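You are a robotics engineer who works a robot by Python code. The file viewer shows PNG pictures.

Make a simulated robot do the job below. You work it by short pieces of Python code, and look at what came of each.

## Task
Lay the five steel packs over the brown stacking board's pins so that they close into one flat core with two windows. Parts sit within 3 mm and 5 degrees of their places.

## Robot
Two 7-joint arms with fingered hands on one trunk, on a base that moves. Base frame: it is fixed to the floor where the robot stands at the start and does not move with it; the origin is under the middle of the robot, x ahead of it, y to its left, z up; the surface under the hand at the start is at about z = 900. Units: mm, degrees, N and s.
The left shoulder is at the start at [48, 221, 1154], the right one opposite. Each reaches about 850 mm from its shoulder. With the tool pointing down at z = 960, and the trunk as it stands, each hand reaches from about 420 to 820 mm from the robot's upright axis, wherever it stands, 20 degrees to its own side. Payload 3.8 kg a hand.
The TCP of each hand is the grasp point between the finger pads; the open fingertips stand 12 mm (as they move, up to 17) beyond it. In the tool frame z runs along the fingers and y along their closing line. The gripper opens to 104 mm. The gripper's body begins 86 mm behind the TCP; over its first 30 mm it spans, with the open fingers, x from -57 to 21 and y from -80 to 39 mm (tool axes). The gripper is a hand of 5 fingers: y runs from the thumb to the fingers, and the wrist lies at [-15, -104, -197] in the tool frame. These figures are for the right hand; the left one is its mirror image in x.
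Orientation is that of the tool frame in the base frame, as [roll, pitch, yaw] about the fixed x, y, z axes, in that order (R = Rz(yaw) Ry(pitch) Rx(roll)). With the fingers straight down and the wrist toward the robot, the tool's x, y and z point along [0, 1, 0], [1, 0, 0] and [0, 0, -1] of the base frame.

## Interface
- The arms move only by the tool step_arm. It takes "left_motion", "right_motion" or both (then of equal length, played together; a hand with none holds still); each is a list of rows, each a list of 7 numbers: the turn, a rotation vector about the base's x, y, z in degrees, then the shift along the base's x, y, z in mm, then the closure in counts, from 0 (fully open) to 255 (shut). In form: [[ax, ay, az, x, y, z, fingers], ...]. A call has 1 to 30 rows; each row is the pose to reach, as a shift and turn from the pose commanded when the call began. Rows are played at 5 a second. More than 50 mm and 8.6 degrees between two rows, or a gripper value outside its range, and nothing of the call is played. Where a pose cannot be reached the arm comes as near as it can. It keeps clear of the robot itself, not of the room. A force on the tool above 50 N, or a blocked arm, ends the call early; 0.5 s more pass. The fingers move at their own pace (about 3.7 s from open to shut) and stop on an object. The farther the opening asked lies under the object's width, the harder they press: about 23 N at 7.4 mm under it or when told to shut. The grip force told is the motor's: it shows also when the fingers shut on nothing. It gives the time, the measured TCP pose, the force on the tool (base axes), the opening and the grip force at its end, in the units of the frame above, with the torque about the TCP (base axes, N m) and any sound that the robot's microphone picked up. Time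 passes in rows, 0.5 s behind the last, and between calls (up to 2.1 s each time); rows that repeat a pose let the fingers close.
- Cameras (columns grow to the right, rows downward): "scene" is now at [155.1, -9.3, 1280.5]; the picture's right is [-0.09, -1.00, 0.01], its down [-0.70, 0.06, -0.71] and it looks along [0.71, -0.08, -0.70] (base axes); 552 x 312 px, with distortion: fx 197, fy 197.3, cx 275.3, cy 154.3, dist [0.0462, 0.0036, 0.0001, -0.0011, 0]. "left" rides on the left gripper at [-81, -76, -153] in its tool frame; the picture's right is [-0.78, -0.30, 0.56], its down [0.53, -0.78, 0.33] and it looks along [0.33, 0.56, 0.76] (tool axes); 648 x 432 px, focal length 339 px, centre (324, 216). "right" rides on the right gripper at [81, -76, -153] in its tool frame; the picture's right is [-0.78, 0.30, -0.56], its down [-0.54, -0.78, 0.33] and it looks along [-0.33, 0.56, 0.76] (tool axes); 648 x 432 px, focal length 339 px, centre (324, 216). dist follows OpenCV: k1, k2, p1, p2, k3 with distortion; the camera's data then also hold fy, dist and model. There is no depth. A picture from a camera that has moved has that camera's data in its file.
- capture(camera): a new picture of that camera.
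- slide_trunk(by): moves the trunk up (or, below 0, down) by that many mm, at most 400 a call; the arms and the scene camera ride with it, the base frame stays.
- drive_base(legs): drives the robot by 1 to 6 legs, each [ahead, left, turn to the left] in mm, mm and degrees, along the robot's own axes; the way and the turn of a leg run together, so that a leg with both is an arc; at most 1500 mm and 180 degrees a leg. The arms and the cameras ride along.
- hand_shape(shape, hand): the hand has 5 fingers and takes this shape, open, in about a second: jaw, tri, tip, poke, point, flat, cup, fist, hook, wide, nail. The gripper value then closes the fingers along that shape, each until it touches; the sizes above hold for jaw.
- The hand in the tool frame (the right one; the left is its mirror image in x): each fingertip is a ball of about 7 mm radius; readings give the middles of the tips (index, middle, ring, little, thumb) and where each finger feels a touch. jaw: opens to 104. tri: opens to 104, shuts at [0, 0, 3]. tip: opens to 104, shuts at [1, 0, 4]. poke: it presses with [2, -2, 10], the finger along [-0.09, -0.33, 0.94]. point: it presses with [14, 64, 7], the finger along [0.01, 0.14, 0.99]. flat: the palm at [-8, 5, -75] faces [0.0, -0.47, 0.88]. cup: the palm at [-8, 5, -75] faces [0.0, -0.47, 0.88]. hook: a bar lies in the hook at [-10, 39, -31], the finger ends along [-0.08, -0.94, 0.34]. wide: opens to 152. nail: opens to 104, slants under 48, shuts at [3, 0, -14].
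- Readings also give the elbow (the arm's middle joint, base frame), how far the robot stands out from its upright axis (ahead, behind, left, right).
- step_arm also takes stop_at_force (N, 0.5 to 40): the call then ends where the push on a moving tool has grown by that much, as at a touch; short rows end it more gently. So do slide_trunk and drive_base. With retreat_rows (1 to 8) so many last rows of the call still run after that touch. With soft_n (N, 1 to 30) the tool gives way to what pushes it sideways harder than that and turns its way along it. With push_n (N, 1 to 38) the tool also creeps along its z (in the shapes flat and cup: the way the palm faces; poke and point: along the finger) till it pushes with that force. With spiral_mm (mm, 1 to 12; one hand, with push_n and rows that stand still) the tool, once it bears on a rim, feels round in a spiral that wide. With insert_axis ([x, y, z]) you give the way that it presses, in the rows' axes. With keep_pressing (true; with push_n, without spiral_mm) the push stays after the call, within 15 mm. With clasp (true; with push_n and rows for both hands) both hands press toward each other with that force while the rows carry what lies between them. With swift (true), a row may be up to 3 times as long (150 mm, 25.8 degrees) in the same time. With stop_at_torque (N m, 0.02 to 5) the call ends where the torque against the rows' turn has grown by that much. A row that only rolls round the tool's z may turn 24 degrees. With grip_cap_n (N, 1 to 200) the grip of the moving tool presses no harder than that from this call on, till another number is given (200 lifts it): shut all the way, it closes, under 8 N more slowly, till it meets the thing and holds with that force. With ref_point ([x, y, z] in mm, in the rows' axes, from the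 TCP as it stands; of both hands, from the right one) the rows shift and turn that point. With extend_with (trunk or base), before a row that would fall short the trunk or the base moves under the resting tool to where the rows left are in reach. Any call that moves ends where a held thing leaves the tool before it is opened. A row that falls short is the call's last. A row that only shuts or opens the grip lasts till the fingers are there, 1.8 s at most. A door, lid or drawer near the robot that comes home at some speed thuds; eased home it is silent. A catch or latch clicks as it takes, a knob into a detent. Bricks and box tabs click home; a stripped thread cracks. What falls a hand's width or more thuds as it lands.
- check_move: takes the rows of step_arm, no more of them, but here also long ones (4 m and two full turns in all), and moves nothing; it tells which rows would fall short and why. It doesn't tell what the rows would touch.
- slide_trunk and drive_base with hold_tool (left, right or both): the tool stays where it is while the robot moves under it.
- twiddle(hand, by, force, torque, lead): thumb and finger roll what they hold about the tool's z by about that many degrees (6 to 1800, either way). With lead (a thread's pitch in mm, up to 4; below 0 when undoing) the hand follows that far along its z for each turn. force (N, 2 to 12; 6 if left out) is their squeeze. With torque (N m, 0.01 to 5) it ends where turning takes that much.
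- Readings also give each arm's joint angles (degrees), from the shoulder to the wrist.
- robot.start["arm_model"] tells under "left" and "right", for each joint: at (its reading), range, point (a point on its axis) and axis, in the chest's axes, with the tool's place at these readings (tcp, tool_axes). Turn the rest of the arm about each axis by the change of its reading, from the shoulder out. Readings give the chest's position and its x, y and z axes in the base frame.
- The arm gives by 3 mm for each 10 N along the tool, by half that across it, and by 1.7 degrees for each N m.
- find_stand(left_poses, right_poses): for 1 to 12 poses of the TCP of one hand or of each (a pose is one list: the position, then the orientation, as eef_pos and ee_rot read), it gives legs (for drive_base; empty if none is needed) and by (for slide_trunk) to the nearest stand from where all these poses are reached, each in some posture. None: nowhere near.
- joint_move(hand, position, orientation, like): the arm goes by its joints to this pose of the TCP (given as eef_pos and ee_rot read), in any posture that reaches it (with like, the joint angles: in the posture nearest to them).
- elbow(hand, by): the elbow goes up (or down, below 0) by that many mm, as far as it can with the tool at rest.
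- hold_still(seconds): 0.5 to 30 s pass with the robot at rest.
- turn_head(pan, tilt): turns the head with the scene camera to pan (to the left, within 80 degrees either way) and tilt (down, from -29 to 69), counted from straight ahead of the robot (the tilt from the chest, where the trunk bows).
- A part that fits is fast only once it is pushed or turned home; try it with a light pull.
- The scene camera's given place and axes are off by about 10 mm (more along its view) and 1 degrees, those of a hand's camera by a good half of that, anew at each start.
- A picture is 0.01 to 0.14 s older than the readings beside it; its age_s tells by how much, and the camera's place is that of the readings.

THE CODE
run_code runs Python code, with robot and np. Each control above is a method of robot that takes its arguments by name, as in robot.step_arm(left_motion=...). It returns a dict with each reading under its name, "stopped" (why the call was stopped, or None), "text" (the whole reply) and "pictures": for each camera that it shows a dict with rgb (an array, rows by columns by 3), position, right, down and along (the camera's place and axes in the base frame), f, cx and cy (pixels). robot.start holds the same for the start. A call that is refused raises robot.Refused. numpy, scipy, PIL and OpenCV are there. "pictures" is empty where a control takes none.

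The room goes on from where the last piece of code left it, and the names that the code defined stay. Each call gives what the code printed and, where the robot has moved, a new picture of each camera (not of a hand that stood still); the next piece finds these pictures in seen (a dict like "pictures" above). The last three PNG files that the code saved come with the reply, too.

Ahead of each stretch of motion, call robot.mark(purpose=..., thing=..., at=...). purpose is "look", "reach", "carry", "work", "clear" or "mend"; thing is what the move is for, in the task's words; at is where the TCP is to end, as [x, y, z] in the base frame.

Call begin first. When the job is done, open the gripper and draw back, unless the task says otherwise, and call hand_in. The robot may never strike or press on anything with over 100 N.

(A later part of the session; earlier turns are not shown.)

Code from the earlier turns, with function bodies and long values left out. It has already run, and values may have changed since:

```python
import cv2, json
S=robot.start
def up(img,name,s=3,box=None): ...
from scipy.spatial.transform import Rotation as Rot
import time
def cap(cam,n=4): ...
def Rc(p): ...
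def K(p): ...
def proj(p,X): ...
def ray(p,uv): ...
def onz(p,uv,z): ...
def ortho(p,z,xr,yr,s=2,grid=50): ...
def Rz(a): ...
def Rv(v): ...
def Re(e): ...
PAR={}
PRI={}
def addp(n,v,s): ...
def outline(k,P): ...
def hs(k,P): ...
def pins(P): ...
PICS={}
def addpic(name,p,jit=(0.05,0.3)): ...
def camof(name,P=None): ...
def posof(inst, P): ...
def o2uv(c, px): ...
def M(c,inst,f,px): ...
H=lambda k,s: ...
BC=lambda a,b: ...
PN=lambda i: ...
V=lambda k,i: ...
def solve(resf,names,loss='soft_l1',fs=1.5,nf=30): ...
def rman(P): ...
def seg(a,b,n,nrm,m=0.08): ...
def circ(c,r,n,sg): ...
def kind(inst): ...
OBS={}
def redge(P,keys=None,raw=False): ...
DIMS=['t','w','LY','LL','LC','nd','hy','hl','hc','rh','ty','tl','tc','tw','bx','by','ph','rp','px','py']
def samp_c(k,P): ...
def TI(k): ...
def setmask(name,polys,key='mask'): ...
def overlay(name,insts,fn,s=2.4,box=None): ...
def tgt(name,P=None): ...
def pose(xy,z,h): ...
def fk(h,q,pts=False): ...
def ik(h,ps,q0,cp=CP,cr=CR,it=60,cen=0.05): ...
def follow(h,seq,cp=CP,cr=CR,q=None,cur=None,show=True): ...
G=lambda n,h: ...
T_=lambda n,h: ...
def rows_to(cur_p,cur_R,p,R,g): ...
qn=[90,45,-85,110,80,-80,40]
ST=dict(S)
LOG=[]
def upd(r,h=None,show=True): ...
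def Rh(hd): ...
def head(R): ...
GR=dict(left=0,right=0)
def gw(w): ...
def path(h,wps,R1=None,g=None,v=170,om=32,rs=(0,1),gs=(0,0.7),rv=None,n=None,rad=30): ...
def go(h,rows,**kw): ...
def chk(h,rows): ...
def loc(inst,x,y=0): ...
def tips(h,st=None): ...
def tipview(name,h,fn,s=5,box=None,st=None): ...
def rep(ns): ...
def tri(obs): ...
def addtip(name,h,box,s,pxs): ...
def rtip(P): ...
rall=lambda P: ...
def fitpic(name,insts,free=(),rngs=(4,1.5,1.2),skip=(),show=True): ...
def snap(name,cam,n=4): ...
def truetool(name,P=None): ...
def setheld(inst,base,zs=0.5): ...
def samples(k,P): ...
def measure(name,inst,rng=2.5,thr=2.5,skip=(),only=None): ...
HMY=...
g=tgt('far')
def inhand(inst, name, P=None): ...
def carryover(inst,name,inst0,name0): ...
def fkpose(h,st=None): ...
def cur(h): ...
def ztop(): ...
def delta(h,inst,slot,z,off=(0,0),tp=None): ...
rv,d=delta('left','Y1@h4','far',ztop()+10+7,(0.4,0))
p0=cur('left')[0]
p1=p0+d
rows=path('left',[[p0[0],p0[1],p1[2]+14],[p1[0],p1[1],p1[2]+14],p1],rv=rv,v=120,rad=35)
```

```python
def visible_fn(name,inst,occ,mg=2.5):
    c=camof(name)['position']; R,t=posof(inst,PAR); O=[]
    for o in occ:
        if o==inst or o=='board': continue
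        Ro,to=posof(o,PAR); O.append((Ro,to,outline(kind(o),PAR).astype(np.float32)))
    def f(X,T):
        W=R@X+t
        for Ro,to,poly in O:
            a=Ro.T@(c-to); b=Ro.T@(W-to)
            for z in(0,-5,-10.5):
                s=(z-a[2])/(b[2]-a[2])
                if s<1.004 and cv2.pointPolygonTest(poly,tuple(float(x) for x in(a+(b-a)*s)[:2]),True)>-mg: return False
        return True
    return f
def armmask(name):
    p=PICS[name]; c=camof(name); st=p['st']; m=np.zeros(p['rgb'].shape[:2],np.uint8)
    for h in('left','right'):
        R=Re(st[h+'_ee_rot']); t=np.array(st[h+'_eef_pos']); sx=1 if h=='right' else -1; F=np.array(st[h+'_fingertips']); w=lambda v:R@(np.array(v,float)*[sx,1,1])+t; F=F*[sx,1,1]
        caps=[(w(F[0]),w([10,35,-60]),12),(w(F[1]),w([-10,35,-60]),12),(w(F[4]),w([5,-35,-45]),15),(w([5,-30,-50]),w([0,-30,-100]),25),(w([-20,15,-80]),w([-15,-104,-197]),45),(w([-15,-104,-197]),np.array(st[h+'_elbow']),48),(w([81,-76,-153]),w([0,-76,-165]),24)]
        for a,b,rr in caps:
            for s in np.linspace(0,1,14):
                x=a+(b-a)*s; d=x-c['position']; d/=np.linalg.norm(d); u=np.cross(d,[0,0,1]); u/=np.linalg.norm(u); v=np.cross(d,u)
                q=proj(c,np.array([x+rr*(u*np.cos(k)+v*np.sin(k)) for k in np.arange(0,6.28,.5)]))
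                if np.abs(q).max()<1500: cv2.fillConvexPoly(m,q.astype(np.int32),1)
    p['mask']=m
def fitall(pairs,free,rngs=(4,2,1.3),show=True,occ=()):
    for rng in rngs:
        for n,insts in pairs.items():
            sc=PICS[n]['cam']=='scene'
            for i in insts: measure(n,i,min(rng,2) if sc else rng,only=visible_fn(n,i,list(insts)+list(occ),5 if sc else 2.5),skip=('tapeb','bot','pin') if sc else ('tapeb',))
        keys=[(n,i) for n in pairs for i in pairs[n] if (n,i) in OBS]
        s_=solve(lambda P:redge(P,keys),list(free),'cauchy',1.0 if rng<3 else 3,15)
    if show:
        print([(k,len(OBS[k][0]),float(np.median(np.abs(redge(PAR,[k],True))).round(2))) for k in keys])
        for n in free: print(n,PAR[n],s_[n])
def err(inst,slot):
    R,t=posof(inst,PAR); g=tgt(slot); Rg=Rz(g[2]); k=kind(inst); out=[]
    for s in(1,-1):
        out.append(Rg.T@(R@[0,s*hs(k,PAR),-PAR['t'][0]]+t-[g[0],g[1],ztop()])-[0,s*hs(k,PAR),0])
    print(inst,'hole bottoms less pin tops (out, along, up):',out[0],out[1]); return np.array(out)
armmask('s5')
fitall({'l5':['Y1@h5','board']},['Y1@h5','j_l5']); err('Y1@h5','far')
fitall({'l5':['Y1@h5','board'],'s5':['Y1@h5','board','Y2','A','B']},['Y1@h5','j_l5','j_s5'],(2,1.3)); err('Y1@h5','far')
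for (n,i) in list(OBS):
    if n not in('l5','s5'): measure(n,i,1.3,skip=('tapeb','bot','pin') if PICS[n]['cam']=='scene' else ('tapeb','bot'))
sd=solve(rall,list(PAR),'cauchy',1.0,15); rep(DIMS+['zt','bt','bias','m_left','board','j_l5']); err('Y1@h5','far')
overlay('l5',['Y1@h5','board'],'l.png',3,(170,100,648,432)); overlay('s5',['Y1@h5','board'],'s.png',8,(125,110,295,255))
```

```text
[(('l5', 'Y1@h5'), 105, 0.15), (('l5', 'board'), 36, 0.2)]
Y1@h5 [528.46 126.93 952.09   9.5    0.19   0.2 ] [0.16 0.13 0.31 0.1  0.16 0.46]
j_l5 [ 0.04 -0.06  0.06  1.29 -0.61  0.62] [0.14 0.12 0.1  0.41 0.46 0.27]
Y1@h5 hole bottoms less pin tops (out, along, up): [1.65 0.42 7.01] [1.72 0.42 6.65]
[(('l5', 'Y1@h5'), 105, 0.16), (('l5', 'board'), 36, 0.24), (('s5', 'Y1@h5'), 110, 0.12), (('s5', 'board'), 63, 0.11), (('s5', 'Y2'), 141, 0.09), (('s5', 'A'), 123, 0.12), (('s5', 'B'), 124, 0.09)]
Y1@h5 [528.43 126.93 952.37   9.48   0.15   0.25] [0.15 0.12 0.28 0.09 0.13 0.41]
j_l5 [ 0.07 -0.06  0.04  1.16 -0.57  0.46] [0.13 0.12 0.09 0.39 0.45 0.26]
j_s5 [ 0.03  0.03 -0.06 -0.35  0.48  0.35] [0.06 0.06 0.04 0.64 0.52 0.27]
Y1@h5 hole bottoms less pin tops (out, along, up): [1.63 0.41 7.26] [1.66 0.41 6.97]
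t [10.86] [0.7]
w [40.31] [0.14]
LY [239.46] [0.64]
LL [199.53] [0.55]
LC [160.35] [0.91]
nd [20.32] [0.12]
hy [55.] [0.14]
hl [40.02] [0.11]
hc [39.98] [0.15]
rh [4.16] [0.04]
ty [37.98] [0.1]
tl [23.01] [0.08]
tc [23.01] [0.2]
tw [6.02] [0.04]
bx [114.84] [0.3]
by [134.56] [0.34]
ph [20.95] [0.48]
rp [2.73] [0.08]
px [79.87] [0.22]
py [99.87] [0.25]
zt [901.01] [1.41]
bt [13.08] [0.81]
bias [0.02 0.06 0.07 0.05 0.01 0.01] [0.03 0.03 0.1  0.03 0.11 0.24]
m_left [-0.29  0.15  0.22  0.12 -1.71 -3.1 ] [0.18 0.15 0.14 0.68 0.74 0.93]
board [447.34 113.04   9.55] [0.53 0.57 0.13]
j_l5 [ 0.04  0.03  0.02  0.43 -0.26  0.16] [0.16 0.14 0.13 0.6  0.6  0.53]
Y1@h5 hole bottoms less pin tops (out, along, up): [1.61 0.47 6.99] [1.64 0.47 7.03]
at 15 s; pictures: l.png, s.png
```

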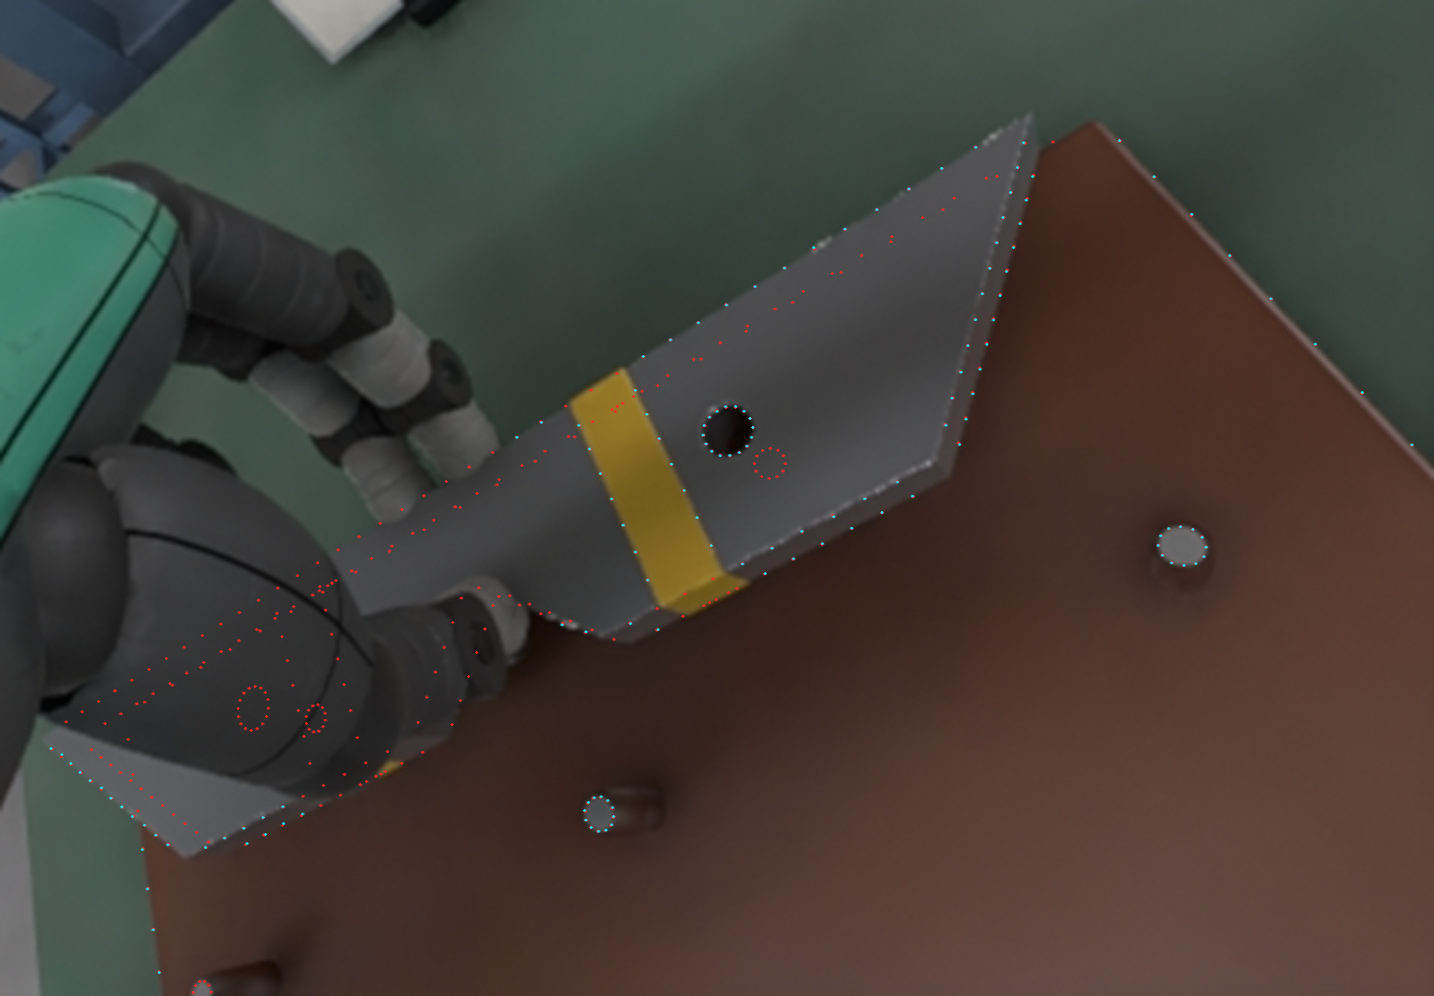

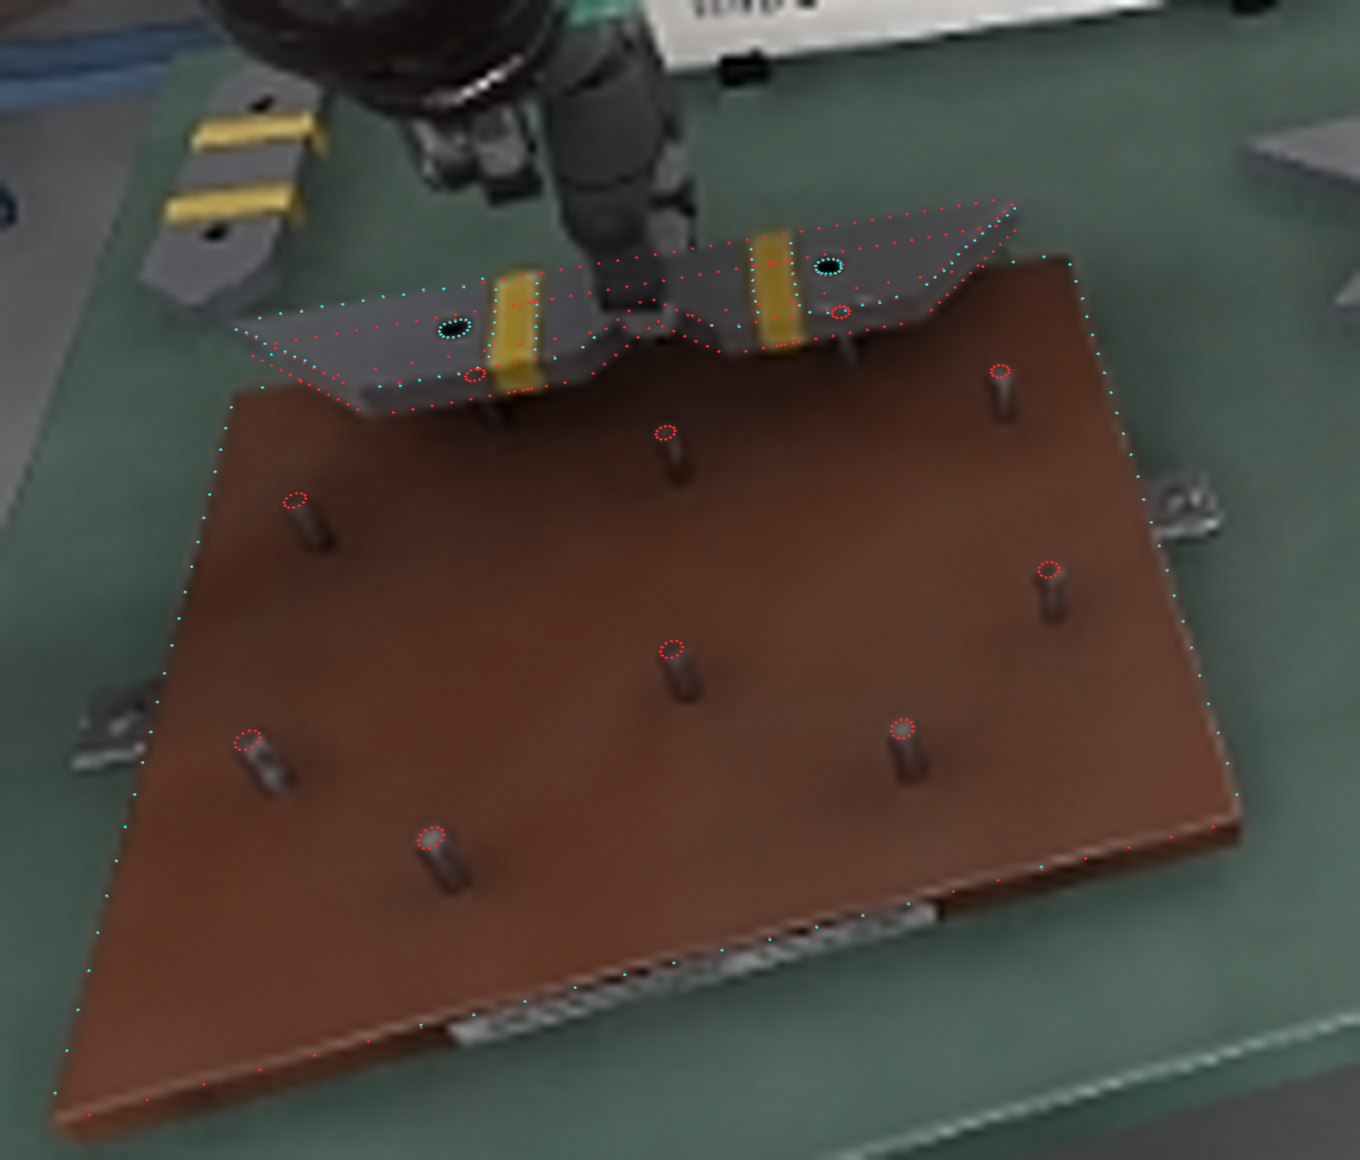

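```python
for n,v,s in[('hy',55,.03),('hl',40,.03),('hc',40,.03),('ty',38,.03),('tl',23,.03),('tc',23,.03),('px',80,.1),('py',100,.1),('t',10.2,.3)]: PRI[n]=(np.array([v*1.]),np.array([s]))
sd=solve(rall,list(PAR),'cauchy',1.0,15); rep(['zt','t','bt','ph','px','py','board']); err('Y1@h5','far')
rv,d=delta('left','Y1@h5','far',ztop()+PAR['t'][0]+2,(0.3,0),truetool('l5')[0]); print(rv,d)
rows=[[*(rv*a),d[0]*a,d[1]*a,d[2]*b,GR['left']] for a,b in[(.6,.35),(1,.75),(1,1)]]
r=go('left',rows)
snap('l6','left'); setmask('l6',HMY); carryover('Y1@h6','l6','Y1@h5','l5')
fitall({'l6':['Y1@h6','board']},['Y1@h6','j_l6']); e=err('Y1@h6','far')
```

```text
zt [901.48] [0.77]
t [10.29] [0.28]
bt [12.48] [0.49]
ph [20.81] [0.45]
px [79.97] [0.08]
py [99.97] [0.08]
board [447.43 113.11   9.55] [0.51 0.51 0.13]
Y1@h5 hole bottoms less pin tops (out, along, up): [1.48 0.37 7.79] [1.46 0.37 7.86]
[ 0.15 -0.66  0.01] [-1.21 -0.58 -5.73]
t 15.4 stopped: None
   [534.5, 127.9, 947.6] [-179.2, 0.3, 99.9] F [0.3, 0.2, -7.1] T [0.03, -0.05, 0.03] w 18.7 g 22.7
   tips [[-8.3, 16.3, 2.7], [8.4, 16.6, 2.4], [24.8, -4.1, -64.9], [36.7, -5.7, -70.8], [-0.4, -15.9, 2.9]]
   q [80.2, 44.9, -72.0, 112.7, 45.8, -88.9, 72.4] {'left_touch': [[-8.2, 10.7, 3.7], [9.1, 11.1, 3.0], None, None, [-0.4, -11.9, 2.0]], "left joints allow a turn about the tool's z of": [210.0, -120.0]}
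expected [525.96 126.69 946.61   9.43  -0.25   0.25]
[(('l6', 'Y1@h6'), 105, 0.15), (('l6', 'board'), 38, 0.07)]
Y1@h6 [525.78 126.09 947.09   9.51  -0.24   0.2 ] [0.13 0.12 0.29 0.08 0.16 0.46]
j_l6 [-0.06 -0.04 -0.05  0.36 -0.43 -0.58] [0.13 0.12 0.09 0.38 0.44 0.25]
Y1@h6 hole bottoms less pin tops (out, along, up): [-0.56 -0.24  1.79] [-0.62 -0.24  2.25]
at 15 s; pictures: scene, left
```

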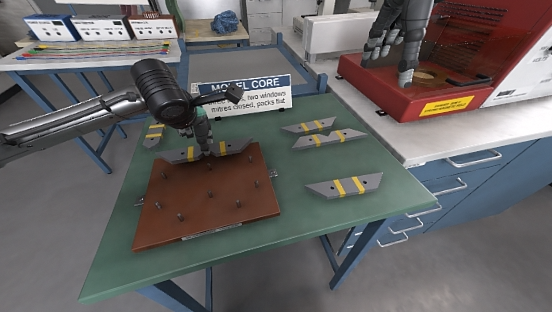

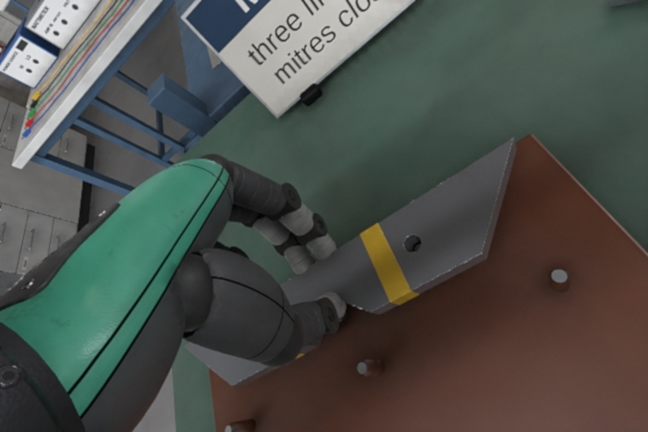

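```python
d=Rz(tgt('far')[2])@[0.55,0.2,0]
rows=[[0,0,0,d[0],d[1],-z,GR['left']] for z in(1,3,5.5,9,13,17,20,22,23.5,24.5)]
r=go('left',rows,stop_at_force=4)
snap('l7','left'); setmask('l7',HMY); carryover('Y1@h7','l7','Y1@h6','l6')
fitall({'l7':['Y1@h7','board']},['Y1@h7','j_l7']); e=err('Y1@h7','far'); overlay('l7',['Y1@h7','board'],'l.png',3,(170,100,648,432))
```

```text
t 18.0 stopped: stopped in row 10 (left hand): the force on the tool changed by as much as was asked; the commanded pose now lies on the row's line, as far along as the tool got
   [535.0, 128.2, 927.4] [-179.2, 0.3, 99.9] F [1.2, -0.5, -4.3] T [0.0, -0.04, -0.01] w 18.5 g 22.9
   tips [[-8.3, 16.3, 2.7], [8.4, 16.6, 2.4], [24.8, -4.1, -64.9], [36.7, -5.7, -70.8], [-0.2, -15.9, 1.7]]
   q [78.0, 44.9, -73.0, 112.3, 43.6, -87.0, 73.0] {'left_touch': [[-7.0, 11.0, 3.1], [8.4, 11.9, 2.7], None, None, [-0.2, -12.0, 2.1]], "left joints allow a turn about the tool's z of": [210.0, -120.0], 'stopped in row 10 (left hand)': "the force on the tool changed by as much as was asked; the commanded pose now lies on the row's line, as far along as the tool got"}
expected [525.32 127.35 927.48   9.52  -0.18   0.2 ]
[(('l7', 'Y1@h7'), 92, 0.11), (('l7', 'board'), 55, 0.12)]
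Y1@h7 [526.6  126.3  927.04   9.52  -0.13   0.13] [0.14 0.11 0.27 0.09 0.15 0.49]
j_l7 [ 0.16 -0.02 -0.11  0.9  -0.83  0.47] [0.11 0.1  0.08 0.32 0.33 0.17]
Y1@h7 hole bottoms less pin tops (out, along, up): [  0.29  -0.15 -18.16] [  0.23  -0.15 -17.9 ]
at 18 s; pictures: scene, left, l.png
```

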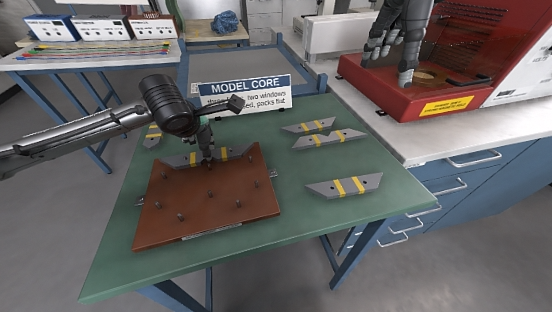

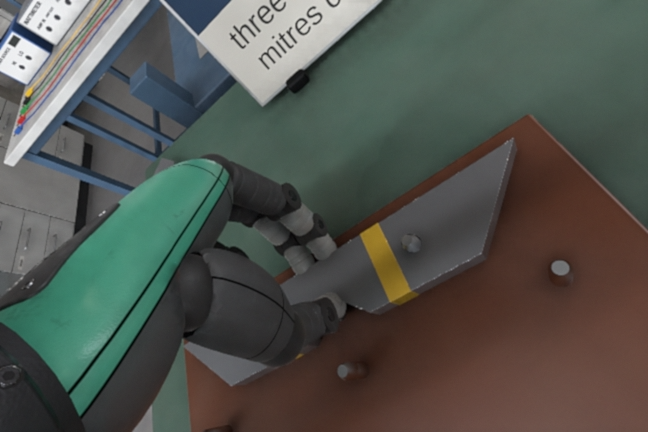

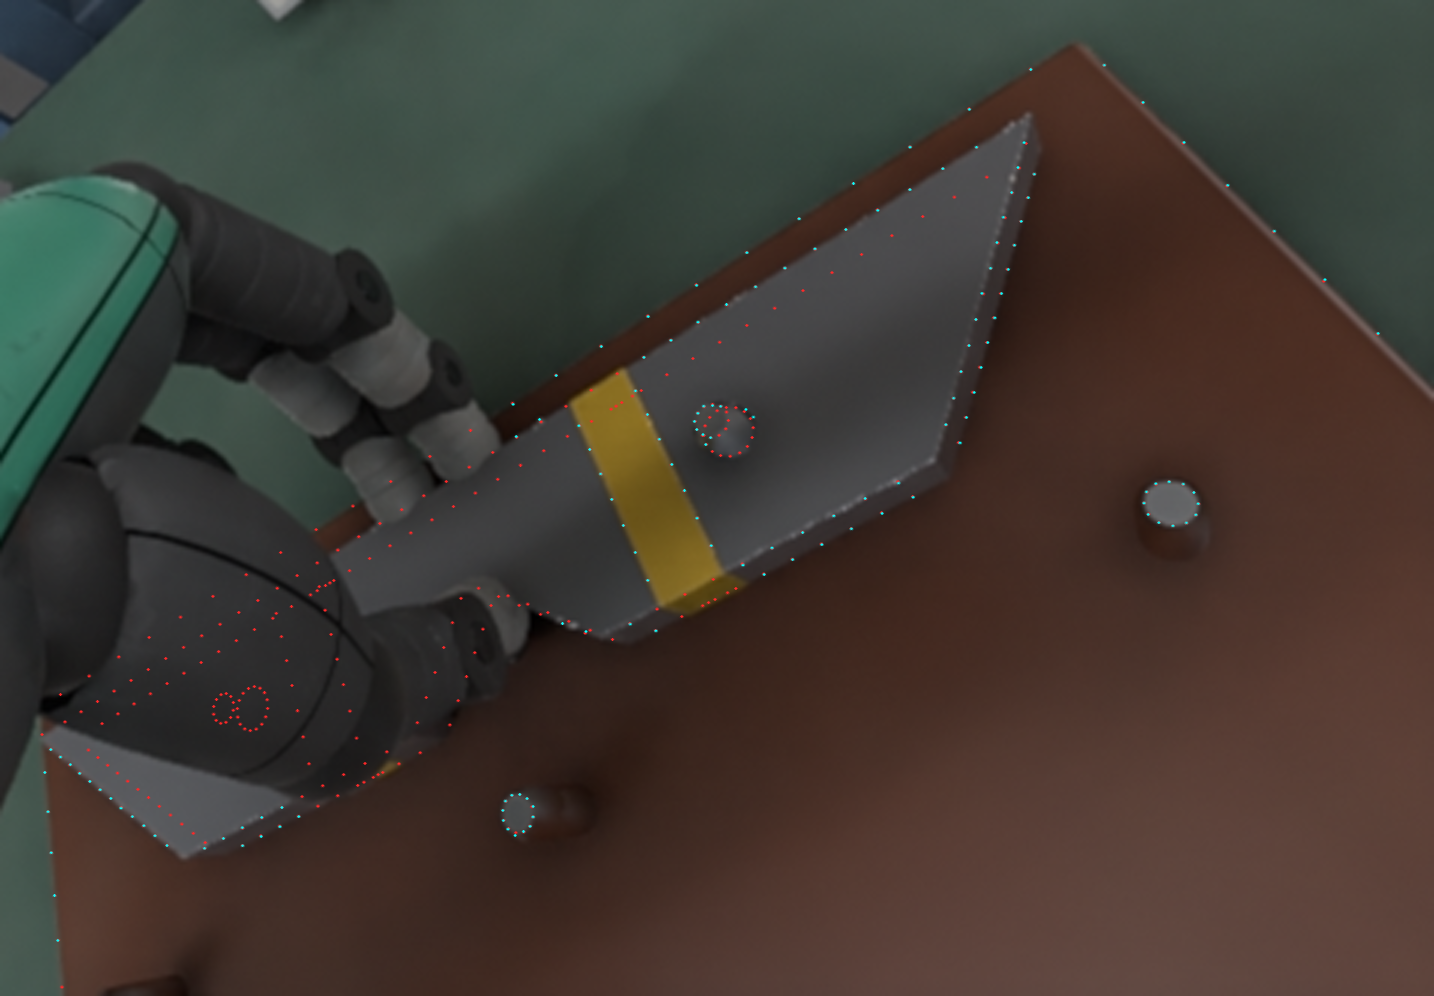

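```python
p0=cur('left')[0]
robot.mark(purpose='clear',thing='steel pack (far yoke)',at=[float(p0[0]),float(p0[1]),960.])
r=go('left',[[0,0,0,0,0,-0.3,gw(31)]])
c=PAR['C']
robot.mark(purpose='reach',thing='steel pack (centre limb)',at=[float(c[0]),float(c[1]),912.])
if ST['left_gripper_width']>27:
    rows=path('left',[[p0[0],p0[1],985],[615,275,980]],Rh(c[2]),gw(56),rs=(0.15,1),gs=(0.3,0.9),rad=35,om=36)
    if chk('left',rows):
        r=go('left',rows)
        r=upd(robot.slide_trunk(by=-100,hold_tool='left'),'left'); print(r['text'])
```

```text
t 19.5 stopped: None
   [534.6, 128.2, 927.7] [-179.3, 0.3, 99.9] F [-0.2, 0.5, 2.2] T [0.02, -0.06, -0.02] w 31.4 g 0.0
   tips [[-9.3, 22.7, 4.4], [7.8, 21.9, 4.2], [24.9, -7.0, -56.8], [37.5, -7.0, -64.0], [0.7, -23.4, 2.7]]
   q [78.0, 44.9, -73.0, 112.3, 43.5, -86.9, 73.0] {'left_touch': [[-10.3, 24.2, 11.8], [12.7, 20.8, 11.5], None, None, None], "left joints allow a turn about the tool's z of": [210.0, -120.0]}
19 rows: every row is in reach
left fingertips at the last pose, as now bent (base frame): [[610.0, 251.0, 974.0], [626.0, 254.0, 974.0], [640.0, 285.0, 1035.0], [652.0, 286.0, 1042.0], [613.0, 299.0, 974.0]]
t 23.8 stopped: None
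   [615.7, 275.7, 978.0] [179.7, -0.1, 6.5] F [0.1, 1.0, -0.4] T [-0.02, -0.01, 0.01] w 55.0 g 0.1
   tips [[-8.7, 34.9, 3.5], [9.4, 35.2, 3.4], [24.6, -6.6, -55.6], [36.1, -8.5, -61.6], [-0.3, -35.7, 3.2]]
   q [86.1, 37.6, -58.1, 47.0, 102.6, -92.5, -74.5] {"left joints allow a turn about the tool's z of": [10.0, -210.0]}
t 26.1 stopped: None
   [615.6, 274.8, 979.0] [179.7, -0.1, 6.6] F [-0.1, 0.4, -0.3] T [-0.01, 0.0, -0.02] w 55.0 g 0.0
   tips [[-8.7, 34.9, 3.5], [9.4, 35.2, 3.4], [24.6, -6.6, -55.6], [36.1, -8.5, -61.6], [-0.3, -35.7, 3.2]]
   q [102.2, 43.2, -55.1, 58.2, 105.5, -101.1, -62.1] {}
clock: 26.1
left_eef_pos: [615.6, 274.8, 979.0]
left_ee_rot: [179.7, -0.1, 6.6]
left_contact_force: [-0.1, 0.4, -0.3]
left_ft_torque: [-0.01, 0.0, -0.02]
left_gripper_width: 55.0
left_grip_force: 0.0
left_shape: tri
left_fingertips: [[-8.7, 34.9, 3.5], [9.4, 35.2, 3.4], [24.6, -6.6, -55.6], [36.1, -8.5, -61.6], [-0.3, -35.7, 3.2]]
left_joint angles: [102.2, 43.2, -55.1, 58.2, 105.5, -101.1, -62.1]
left_elbow: [316.5, 403.8, 1040.5]
right_eef_pos: [471.7, -220.5, 1054.3]
right_ee_rot: [180.0, -0.1, 90.0]
right_contact_force: [0.5, -0.4, 0.2]
right_ft_torque: [0.01, -0.02, 0.05]
right_gripper_width: 103.7
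right_grip_force: 0.1
right_shape: jaw
right_fingertips: [[6.5, 58.4, 2.7], [-10.7, 59.1, 4.0], [-27.2, 59.6, -0.7], [-42.8, 57.0, -19.1], [0.5, -58.7, 2.0]]
right_joint angles: [12.2, 123.9, 34.4, 123.0, 106.1, -67.6, 50.8]
right_elbow: [122.9, -453.9, 1215.1]
trunk travel left (down, up): [-133.0, 324.0]
robot x, y, heading: [-1.6, -2.5, 0.4]
stands out: [680.0, 316.0, 471.0, 533.0]
chest position: [47.8, 0.7, 1052.7]
chest axes: [[0.9627, 0.0, -0.2705], [0.0, 1.0, 0.0], [0.2705, 0.0, 0.9627]]
head pan, tilt: [-5.4, 36.8]
at 26 s; pictures: scene, right, left
```

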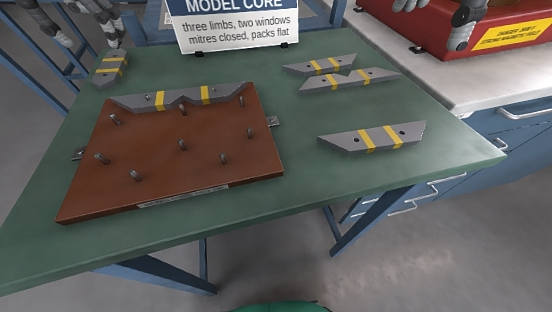

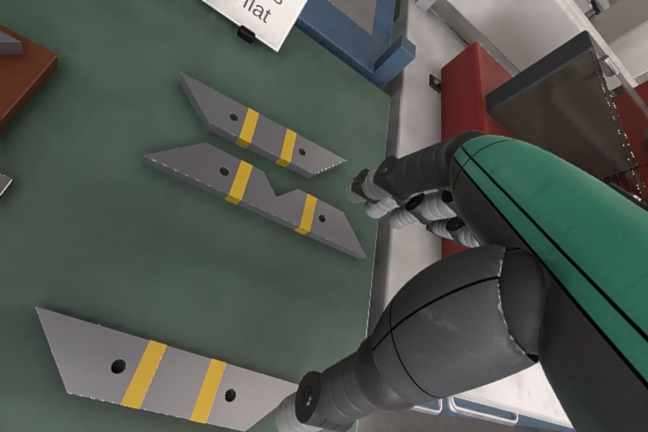

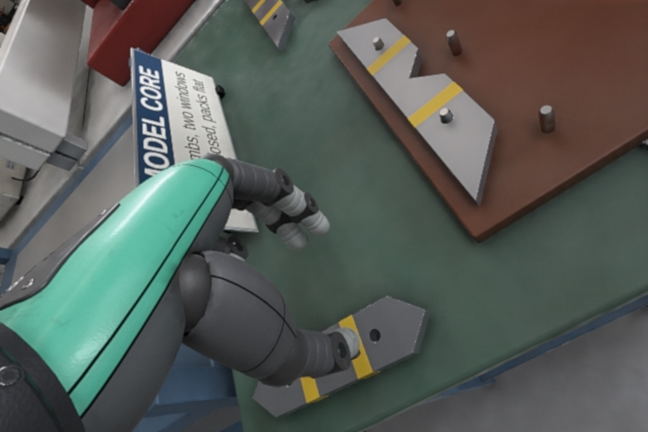

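```python
addp('bz',15,0.4)
def posof(inst,P):
    v=P[inst]
    if inst=='board': return Rz(v[2]),np.array([v[0],v[1],P['zt'][0]+P['bt'][0]])
    if len(v)==3: return Rz(v[2]),np.array([v[0],v[1],P['zt'][0]+P['t'][0]+(P['bz'][0] if '@b' in inst else 0)])
    return Rz(v[3])@Re([v[4],v[5],0]),v[:3]
addp('Y1@b',tgt('far'),[3,3,3])
snap('l8','left'); snap('r8','right'); snap('s8','scene'); armmask('s8')
setmask('l8',[[(0,150),(215,150),(300,170),(335,215),(325,250),(300,275),(305,315),(365,320),(365,365),(290,392),(190,360),(170,431),(0,431)]])
setmask('r8',[[(270,431),(275,385),(330,350),(340,160),(647,100),(647,431)]])
fitall({'l8':['Y1@b','board','C','A'],'r8':['A','B','Y2','board','Y1@b'],'s8':['Y1@b','board','A','B','C','Y2']},['j_l8','j_r8','j_s8','Y1@b'],(5,3,2,1.3))
def glob():
    global sd
    used=set(i for _,i in OBS)|set('j_'+n for n,_ in OBS)
    sd=solve(rall,[n for n in PAR if n in used or n in DIMS or n in('zt','bt','bz','bias') or n[:2]=='m_'],'cauchy',1.0,8)
t0=time.time(); glob(); print(time.time()-t0)
rep(['zt','t','bz','bt','ph','w','LY','LL','LC','nd','m_left','m_right','m_scene','A','B','C','Y2','board','j_l8','j_r8','j_s8']); err('Y1@b','far')
overlay('l8',['Y1@b','board','C','A'],'l.png',2.5,(200,0,648,432))
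cp=np.array(ST['chest position']); cr=np.array(ST['chest axes']).T
G=lambda n,h:(n,[*PAR[n][:2],912,h]); T_=lambda n,h:(n,[*tgt(n)[:2],927,h])
follow('left',[G('C',-83.3),T_('mid',-80.5),G('B',6.4),T_('right',-80.5)],cp,cr,q=ST['left_joint angles'])
follow('right',[G('A',12.4),T_('left',99.5),G('Y2',9.5),T_('near',9.5),G('B',186.4),T_('right',99.5)],cp,cr,q=qn)
```

```text
[(('l8', 'Y1@b'), 154, 0.12), (('l8', 'board'), 82, 0.13), (('l8', 'C'), 66, 0.13), (('l8', 'A'), 72, 0.15), (('r8', 'A'), 146, 0.11), (('r8', 'B'), 111, 0.11), (('r8', 'Y2'), 153, 0.13), (('r8', 'board'), 10, 0.2), (('r8', 'Y1@b'), 4, 0.74), (('s8', 'Y1@b'), 144, 0.13), (('s8', 'board'), 73, 0.11), (('s8', 'A'), 124, 0.08), (('s8', 'B'), 124, 0.1), (('s8', 'C'), 101, 0.14), (('s8', 'Y2'), 144, 0.07)]
j_l8 [-0.1   0.08  0.14  0.19 -0.13 -1.33] [0.03 0.05 0.03 0.24 0.2  0.11]
j_r8 [ 0.02 -0.    0.15 -0.2   0.08 -0.5 ] [0.05 0.05 0.03 0.29 0.35 0.11]
j_s8 [ 0.05 -0.03  0.01 -0.07  0.65 -0.03] [0.03 0.03 0.02 0.29 0.23 0.17]
Y1@b [526.7  126.38   9.59] [0.08 0.1  0.05]
5.913859128952026
zt [901.38] [0.7]
t [10.55] [0.25]
bz [15.02] [0.16]
bt [12.77] [0.33]
ph [20.88] [0.24]
w [40.23] [0.08]
LY [239.39] [0.23]
LL [199.58] [0.24]
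LC [159.99] [0.39]
nd [20.28] [0.09]
m_left [-0.34  0.17  0.23  0.42 -2.18 -3.36] [0.12 0.1  0.11 0.54 0.55 0.67]
m_right [-0.23 -0.43 -0.06 -5.17 -0.06 18.86] [0.17 0.15 0.15 0.81 0.78 0.9 ]
m_scene [ 0.14 -0.49  0.55  1.12  4.58 -0.98] [0.06 0.09 0.08 0.88 0.63 0.62]
A [ 647.34 -169.53   12.57] [0.58 0.38 0.12]
B [ 411.56 -202.78    6.48] [0.55 0.45 0.1 ]
C [663.16 303.51 -83.28] [0.62 0.45 0.13]
Y2 [ 587.83 -205.62  189.61] [0.58 0.36 0.11]
board [447.26 112.81   9.56] [0.39 0.42 0.1 ]
j_l8 [-0.02  0.03  0.09  0.23 -0.08 -0.63] [0.11 0.11 0.09 0.61 0.59 0.51]
j_r8 [ 0.    0.    0.07 -0.1   0.04 -0.24] [0.14 0.14 0.14 0.68 0.7  0.64]
j_s8 [ 0.04 -0.03  0.03  0.03  0.55 -0.1 ] [0.06 0.06 0.05 0.49 0.47 0.34]
Y1@b hole bottoms less pin tops (out, along, up): [  0.31  -0.13 -18.62] [  0.39  -0.13 -18.62]
left C [107.  34. -71.  31. 111. -97. -81.] err 0.0 path 0.0 margin 18 [ 345.  360. 1056.]
left mid [ 97.  61. -65. 119. 109. -72. -24.] err 0.0 path 0.0 margin 25 [ 249.  465. 1029.]
left B [131. -14. -96.  90.  80. -91. 110.] err 0.0 path 0.0 margin 9 [ 337.  124. 1160.]
left right [107.  44. -77. 112. 104. -66. -13.] err 0.0 path 0.0 margin 32 [ 315.  406. 1053.]
right A [103.  48. -76.  94.  68. -71.  35.] err 0.0 path 0.0 margin 44 [ 305. -416. 1039.]
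right left [104.   1. -75.  82.  98. -70. -20.] err 0.0 path 0.0 margin 24 [ 379. -197. 1042.]
right Y2 [105.  61. -78. 110.  70. -72.  41.] err 0.0 path 0.0 margin 34 [ 254. -461. 1046.]
right near [133.  11. -92. 123.  78. -87. 104.] err 0.0 path 0.0 margin 21 [ 346. -248. 1175.]
right B [ 130.   47. -109.  103.  133. -112. -130.] err 0.0 path 0.0 margin 3 [ 289. -417. 1122.]
right right [106.  36. -78. 102. 114. -71. -34.] err 0.0 path 0.0 margin 42 [ 340. -367. 1052.]
at 26 s; pictures: l.png
```

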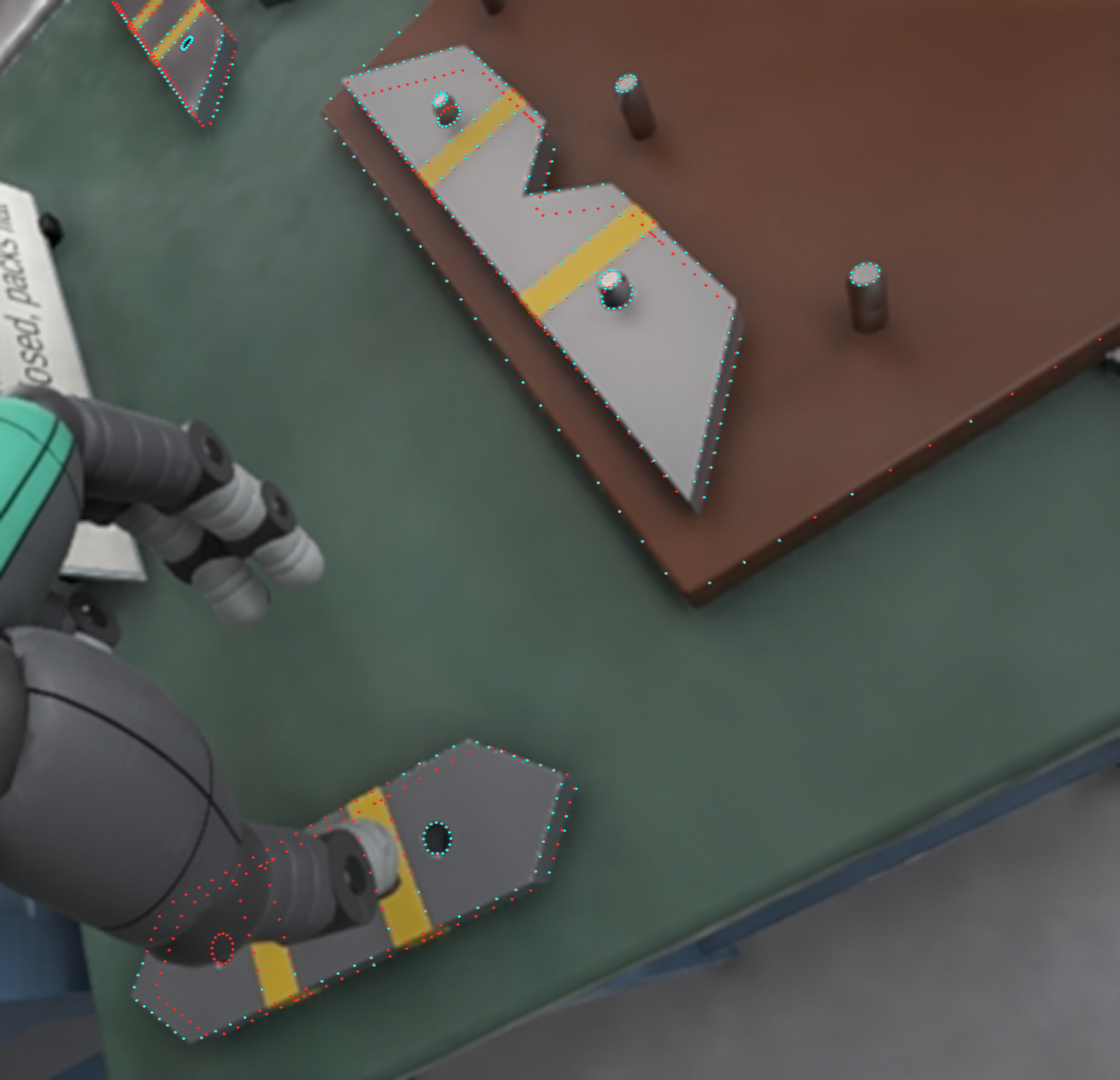

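```python
def descend(h,name,inst,voff,hd,zg=912.3,uoff=0):
    tp,tR=truetool(name); q=loc(inst,voff,uoff); d=q-tp[:2]; rv=Rot.from_matrix(Rh(hd)@tR.T).as_rotvec(degrees=True); dz=tp[2]-zg
    print('corr',d,rv,dz); assert np.abs(d).max()<5
    zs=[dz*.25,dz*.5,dz*.72,dz*.88,dz-.5,dz+.7,dz+1.5]
    return go(h,[[*(rv*min(1,(i+1)/2)),*(d*min(1,(i+1)/2)),-z,GR[h]] for i,z in enumerate(zs)],stop_at_force=3)
def good(name,inst,nmin=40): return (name,inst) in OBS and len(OBS[(name,inst)][0])>=nmin and np.median(np.abs(redge(PAR,[(name,inst)],True)))<0.3
c=PAR['C']
rows=path('left',[[c[0],c[1],960],[c[0],c[1],931]],Rh(c[2]),gw(54),v=130,rad=25)
if chk('left',rows):
    r=go('left',rows)
    snap('l9','left'); PICS['l9']['mask']=PICS['l8']['mask']
    fitall({'l9':['C','Y1@b','board']},['j_l9'],(5,2,1.3))
    overlay('l9',['Y1@b','board','C'],'l.png',2.5,(200,0,648,432))
    if good('l9','C'):
        r=descend('left','l9','C',0,c[2])
        if cur('left')[0][2]<915: r=go('left',[[0,0,0,0,0,0,gw(24)]])
```

```text
7 rows: every row is in reach
left fingertips at the last pose, as now bent (base frame): [[659.0, 267.0, 925.0], [677.0, 269.0, 925.0], [688.0, 313.0, 984.0], [699.0, 315.0, 991.0], [660.0, 339.0, 926.0]]
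t 27.8 stopped: None
   [664.1, 302.9, 929.4] [-180.0, 0.1, 6.7] F [0.8, 1.0, -0.3] T [-0.01, -0.01, 0.01] w 54.4 g 0.1
   tips [[-8.5, 34.4, 3.9], [8.9, 34.2, 4.1], [24.6, -6.6, -55.6], [36.1, -8.5, -61.6], [-0.1, -35.0, 3.5]]
   q [105.5, 31.0, -57.6, 29.1, 98.8, -101.5, -80.3] {"left joints allow a turn about the tool's z of": [0.0, -200.0]}
[(('l9', 'C'), 67, 0.12), (('l9', 'Y1@b'), 32, 0.15), (('l9', 'board'), 12, 0.28)]
j_l9 [-0.11  0.09  0.07  0.74  0.43 -1.13] [0.12 0.13 0.07 0.46 0.44 0.23]
corr [ 0.   -0.86] [-0.14 -0.12  0.04] 17.194954879485067
t 29.4 stopped: None
   [663.1, 301.9, 912.4] [179.9, 0.0, 6.7] F [-0.3, -0.2, 2.9] T [-0.05, -0.05, -0.02] w 54.4 g 0.1
   tips [[-8.5, 34.4, 3.9], [8.9, 34.2, 4.1], [24.6, -6.6, -55.6], [36.1, -8.5, -61.6], [-0.1, -35.0, 3.5]]
   q [103.0, 31.9, -56.9, 31.3, 98.8, -99.9, -80.2] {'left_touch': [None, [11.5, 32.7, 12.9], None, None, [-4.1, -38.8, 12.9]], "left joints allow a turn about the tool's z of": [0.0, -200.0]}
t 30.7 stopped: None
   [662.8, 301.9, 912.3] [179.9, 0.0, 6.7] F [-0.4, -0.6, 3.0] T [-0.07, 0.0, 0.0] w 30.5 g 22.5
   tips [[-8.0, 22.1, 4.1], [8.9, 22.0, 4.9], [25.1, -7.0, -59.6], [35.4, -7.2, -66.5], [-0.1, -26.7, 2.8]]
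   q [103.0, 32.0, -56.9, 31.4, 98.8, -100.0, -80.1] {'left_mean force': [0.1, 0.03, 3.34], 'left_touch': [[-9.2, 19.3, 5.5], [9.0, 18.2, 4.2], None, None, [0.0, -21.6, 4.1]], 'right_mean force': [-0.02, -0.3, 0.15], "left joints allow a turn about the tool's z of": [0.0, -200.0]}
at 31 s; pictures: scene, left, l.png
```

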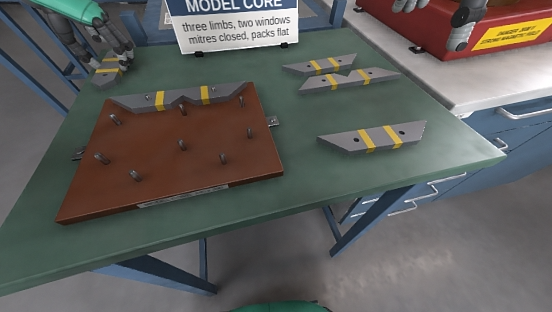

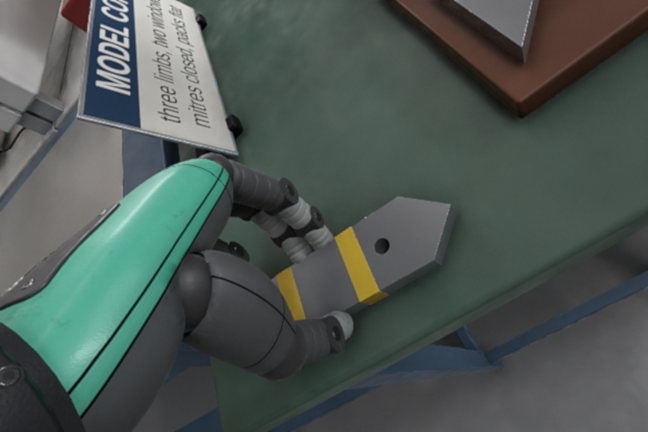

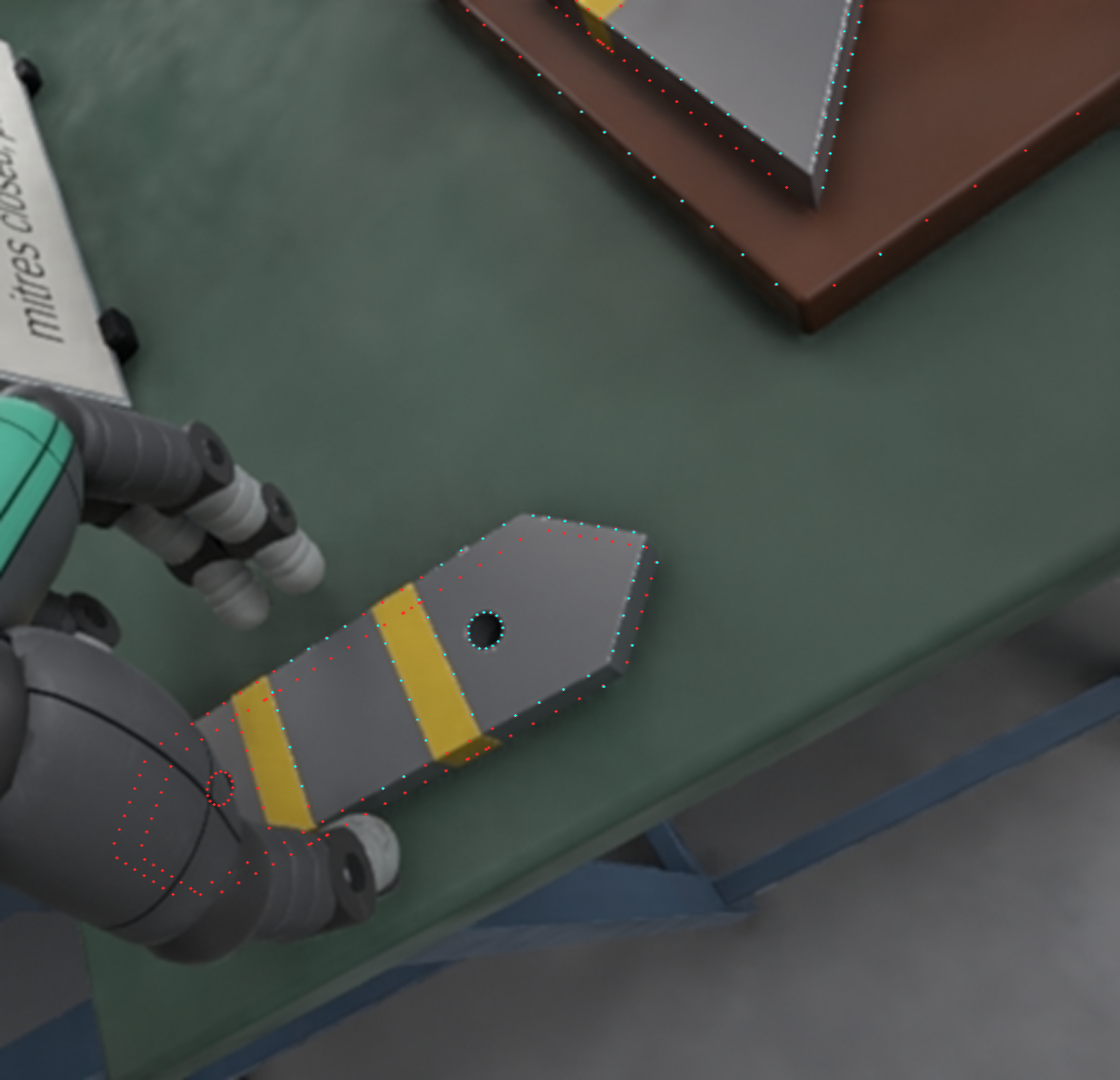

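```python
HML=[[(0,150),(215,150),(305,185),(337,235),(296,268),(276,277),(297,316),(335,305),(358,318),(352,350),(290,388),(183,350),(165,431),(0,431)]]
snap('l10','left'); setmask('l10',HML); addp('C@2',PAR['C'],[3,3,3])
fitall({'l10':['C@2','Y1@b','board']},['j_l10','C@2'],(6,3,2,1.3))
g=tgt('mid')
robot.mark(purpose='carry',thing='steel pack (centre limb)',at=[float(g[0]),float(g[1]),927.])
rv,d=delta('left','C@2','mid',ztop()+PAR['t'][0]+8,(0,0),truetool('l10')[0]); print(rv,d)
p0=cur('left')[0]; p1=p0+d
rows=path('left',[[p0[0],p0[1],p1[2]+14],[p1[0],p1[1],p1[2]+14],p1],rv=rv,v=130,rad=35,rs=(0.1,0.9))
rows=[[0,0,0,0,0,2,GR['left']]]+rows
if chk('left',rows): r=go('left',rows)
snap('l11','left'); setmask('l11',HML); snap('s11','scene'); armmask('s11')
carryover('C@h11','l11','C@2','l10')
fitall({'l11':['C@h11','Y1@b','board']},['C@h11','j_l11'],(7,4,2,1.3)); e=err('C@h11','mid')
fitall({'l11':['C@h11','Y1@b','board'],'s11':['C@h11','Y1@b','board','Y2','A','B']},['C@h11','j_l11','j_s11'],(2,1.3)); e=err('C@h11','mid')
overlay('l11',['C@h11','Y1@b','board'],'l.png',2.6,(150,0,648,432)); overlay('s11',['C@h11','board'],'s.png',6,(50,50,295,230))
```

```text
[(('l10', 'C@2'), 62, 0.14), (('l10', 'Y1@b'), 20, 0.16), (('l10', 'board'), 10, 0.2)]
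j_l10 [ 0.05  0.12  0.13  0.33  0.04 -1.81] [0.14 0.14 0.15 0.56 0.58 0.36]
C@2 [663.29 302.93 -83.63] [0.28 0.5  0.3 ]
[0.   0.   3.18] [-216.02 -190.21   41.65]
18 rows: every row is in reach
left fingertips at the last pose, as now bent (base frame): [[444.0, 89.0, 947.0], [461.0, 92.0, 948.0], [471.0, 123.0, 1011.0], [482.0, 125.0, 1018.0], [443.0, 139.0, 948.0]]
t 34.8 stopped: None
   [447.7, 112.0, 951.4] [179.9, 0.0, 10.2] F [-0.4, 0.2, -3.9] T [-0.04, 0.01, -0.03] w 30.5 g 20.2
   tips [[-9.2, 23.2, 3.9], [9.0, 23.2, 4.3], [24.6, -3.6, -65.2], [37.1, -5.0, -70.3], [-0.6, -25.2, 3.0]]
   q [89.7, 57.7, -53.2, 117.7, 106.5, -79.6, -20.2] {'left_touch': [[-9.0, 18.0, 4.0], [8.9, 17.4, 4.6], None, None, [-0.1, -22.3, 2.6]], "left joints allow a turn about the tool's z of": [150.0, -210.0]}
expected [447.68 112.56 950.99 -79.84  -0.1   -0.28]
[(('l11', 'C@h11'), 71, 0.16), (('l11', 'Y1@b'), 26, 0.07), (('l11', 'board'), 70, 0.18)]
C@h11 [446.99 114.11 950.95 -79.78   0.46   0.51] [0.17 0.28 0.33 0.29 0.34 0.62]
j_l11 [-0.08  0.02  0.21  0.69  0.73 -1.27] [0.07 0.1  0.04 0.4  0.26 0.13]
C@h11 hole bottoms less pin tops (out, along, up): [-1.88  0.03  5.69] [-0.96  0.04  5.04]
[(('l11', 'C@h11'), 71, 0.15), (('l11', 'Y1@b'), 26, 0.07), (('l11', 'board'), 70, 0.17), (('s11', 'C@h11'), 76, 0.08), (('s11', 'Y1@b'), 50, 0.2), (('s11', 'board'), 73, 0.09), (('s11', 'Y2'), 143, 0.08), (('s11', 'A'), 124, 0.1), (('s11', 'B'), 124, 0.09)]
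C@h11 [446.96 114.18 950.89 -79.81   0.22   0.52] [0.12 0.16 0.18 0.17 0.17 0.49]
j_l11 [-0.07  0.02  0.2   0.71  0.77 -1.25] [0.07 0.09 0.04 0.37 0.26 0.13]
j_s11 [ 0.04 -0.04  0.03  0.15  0.57 -0.14] [0.04 0.05 0.02 0.42 0.25 0.18]
C@h11 hole bottoms less pin tops (out, along, up): [-1.94 -0.04  5.46] [-1.05 -0.03  5.16]
at 35 s; pictures: scene, left, l.png, s.png
```

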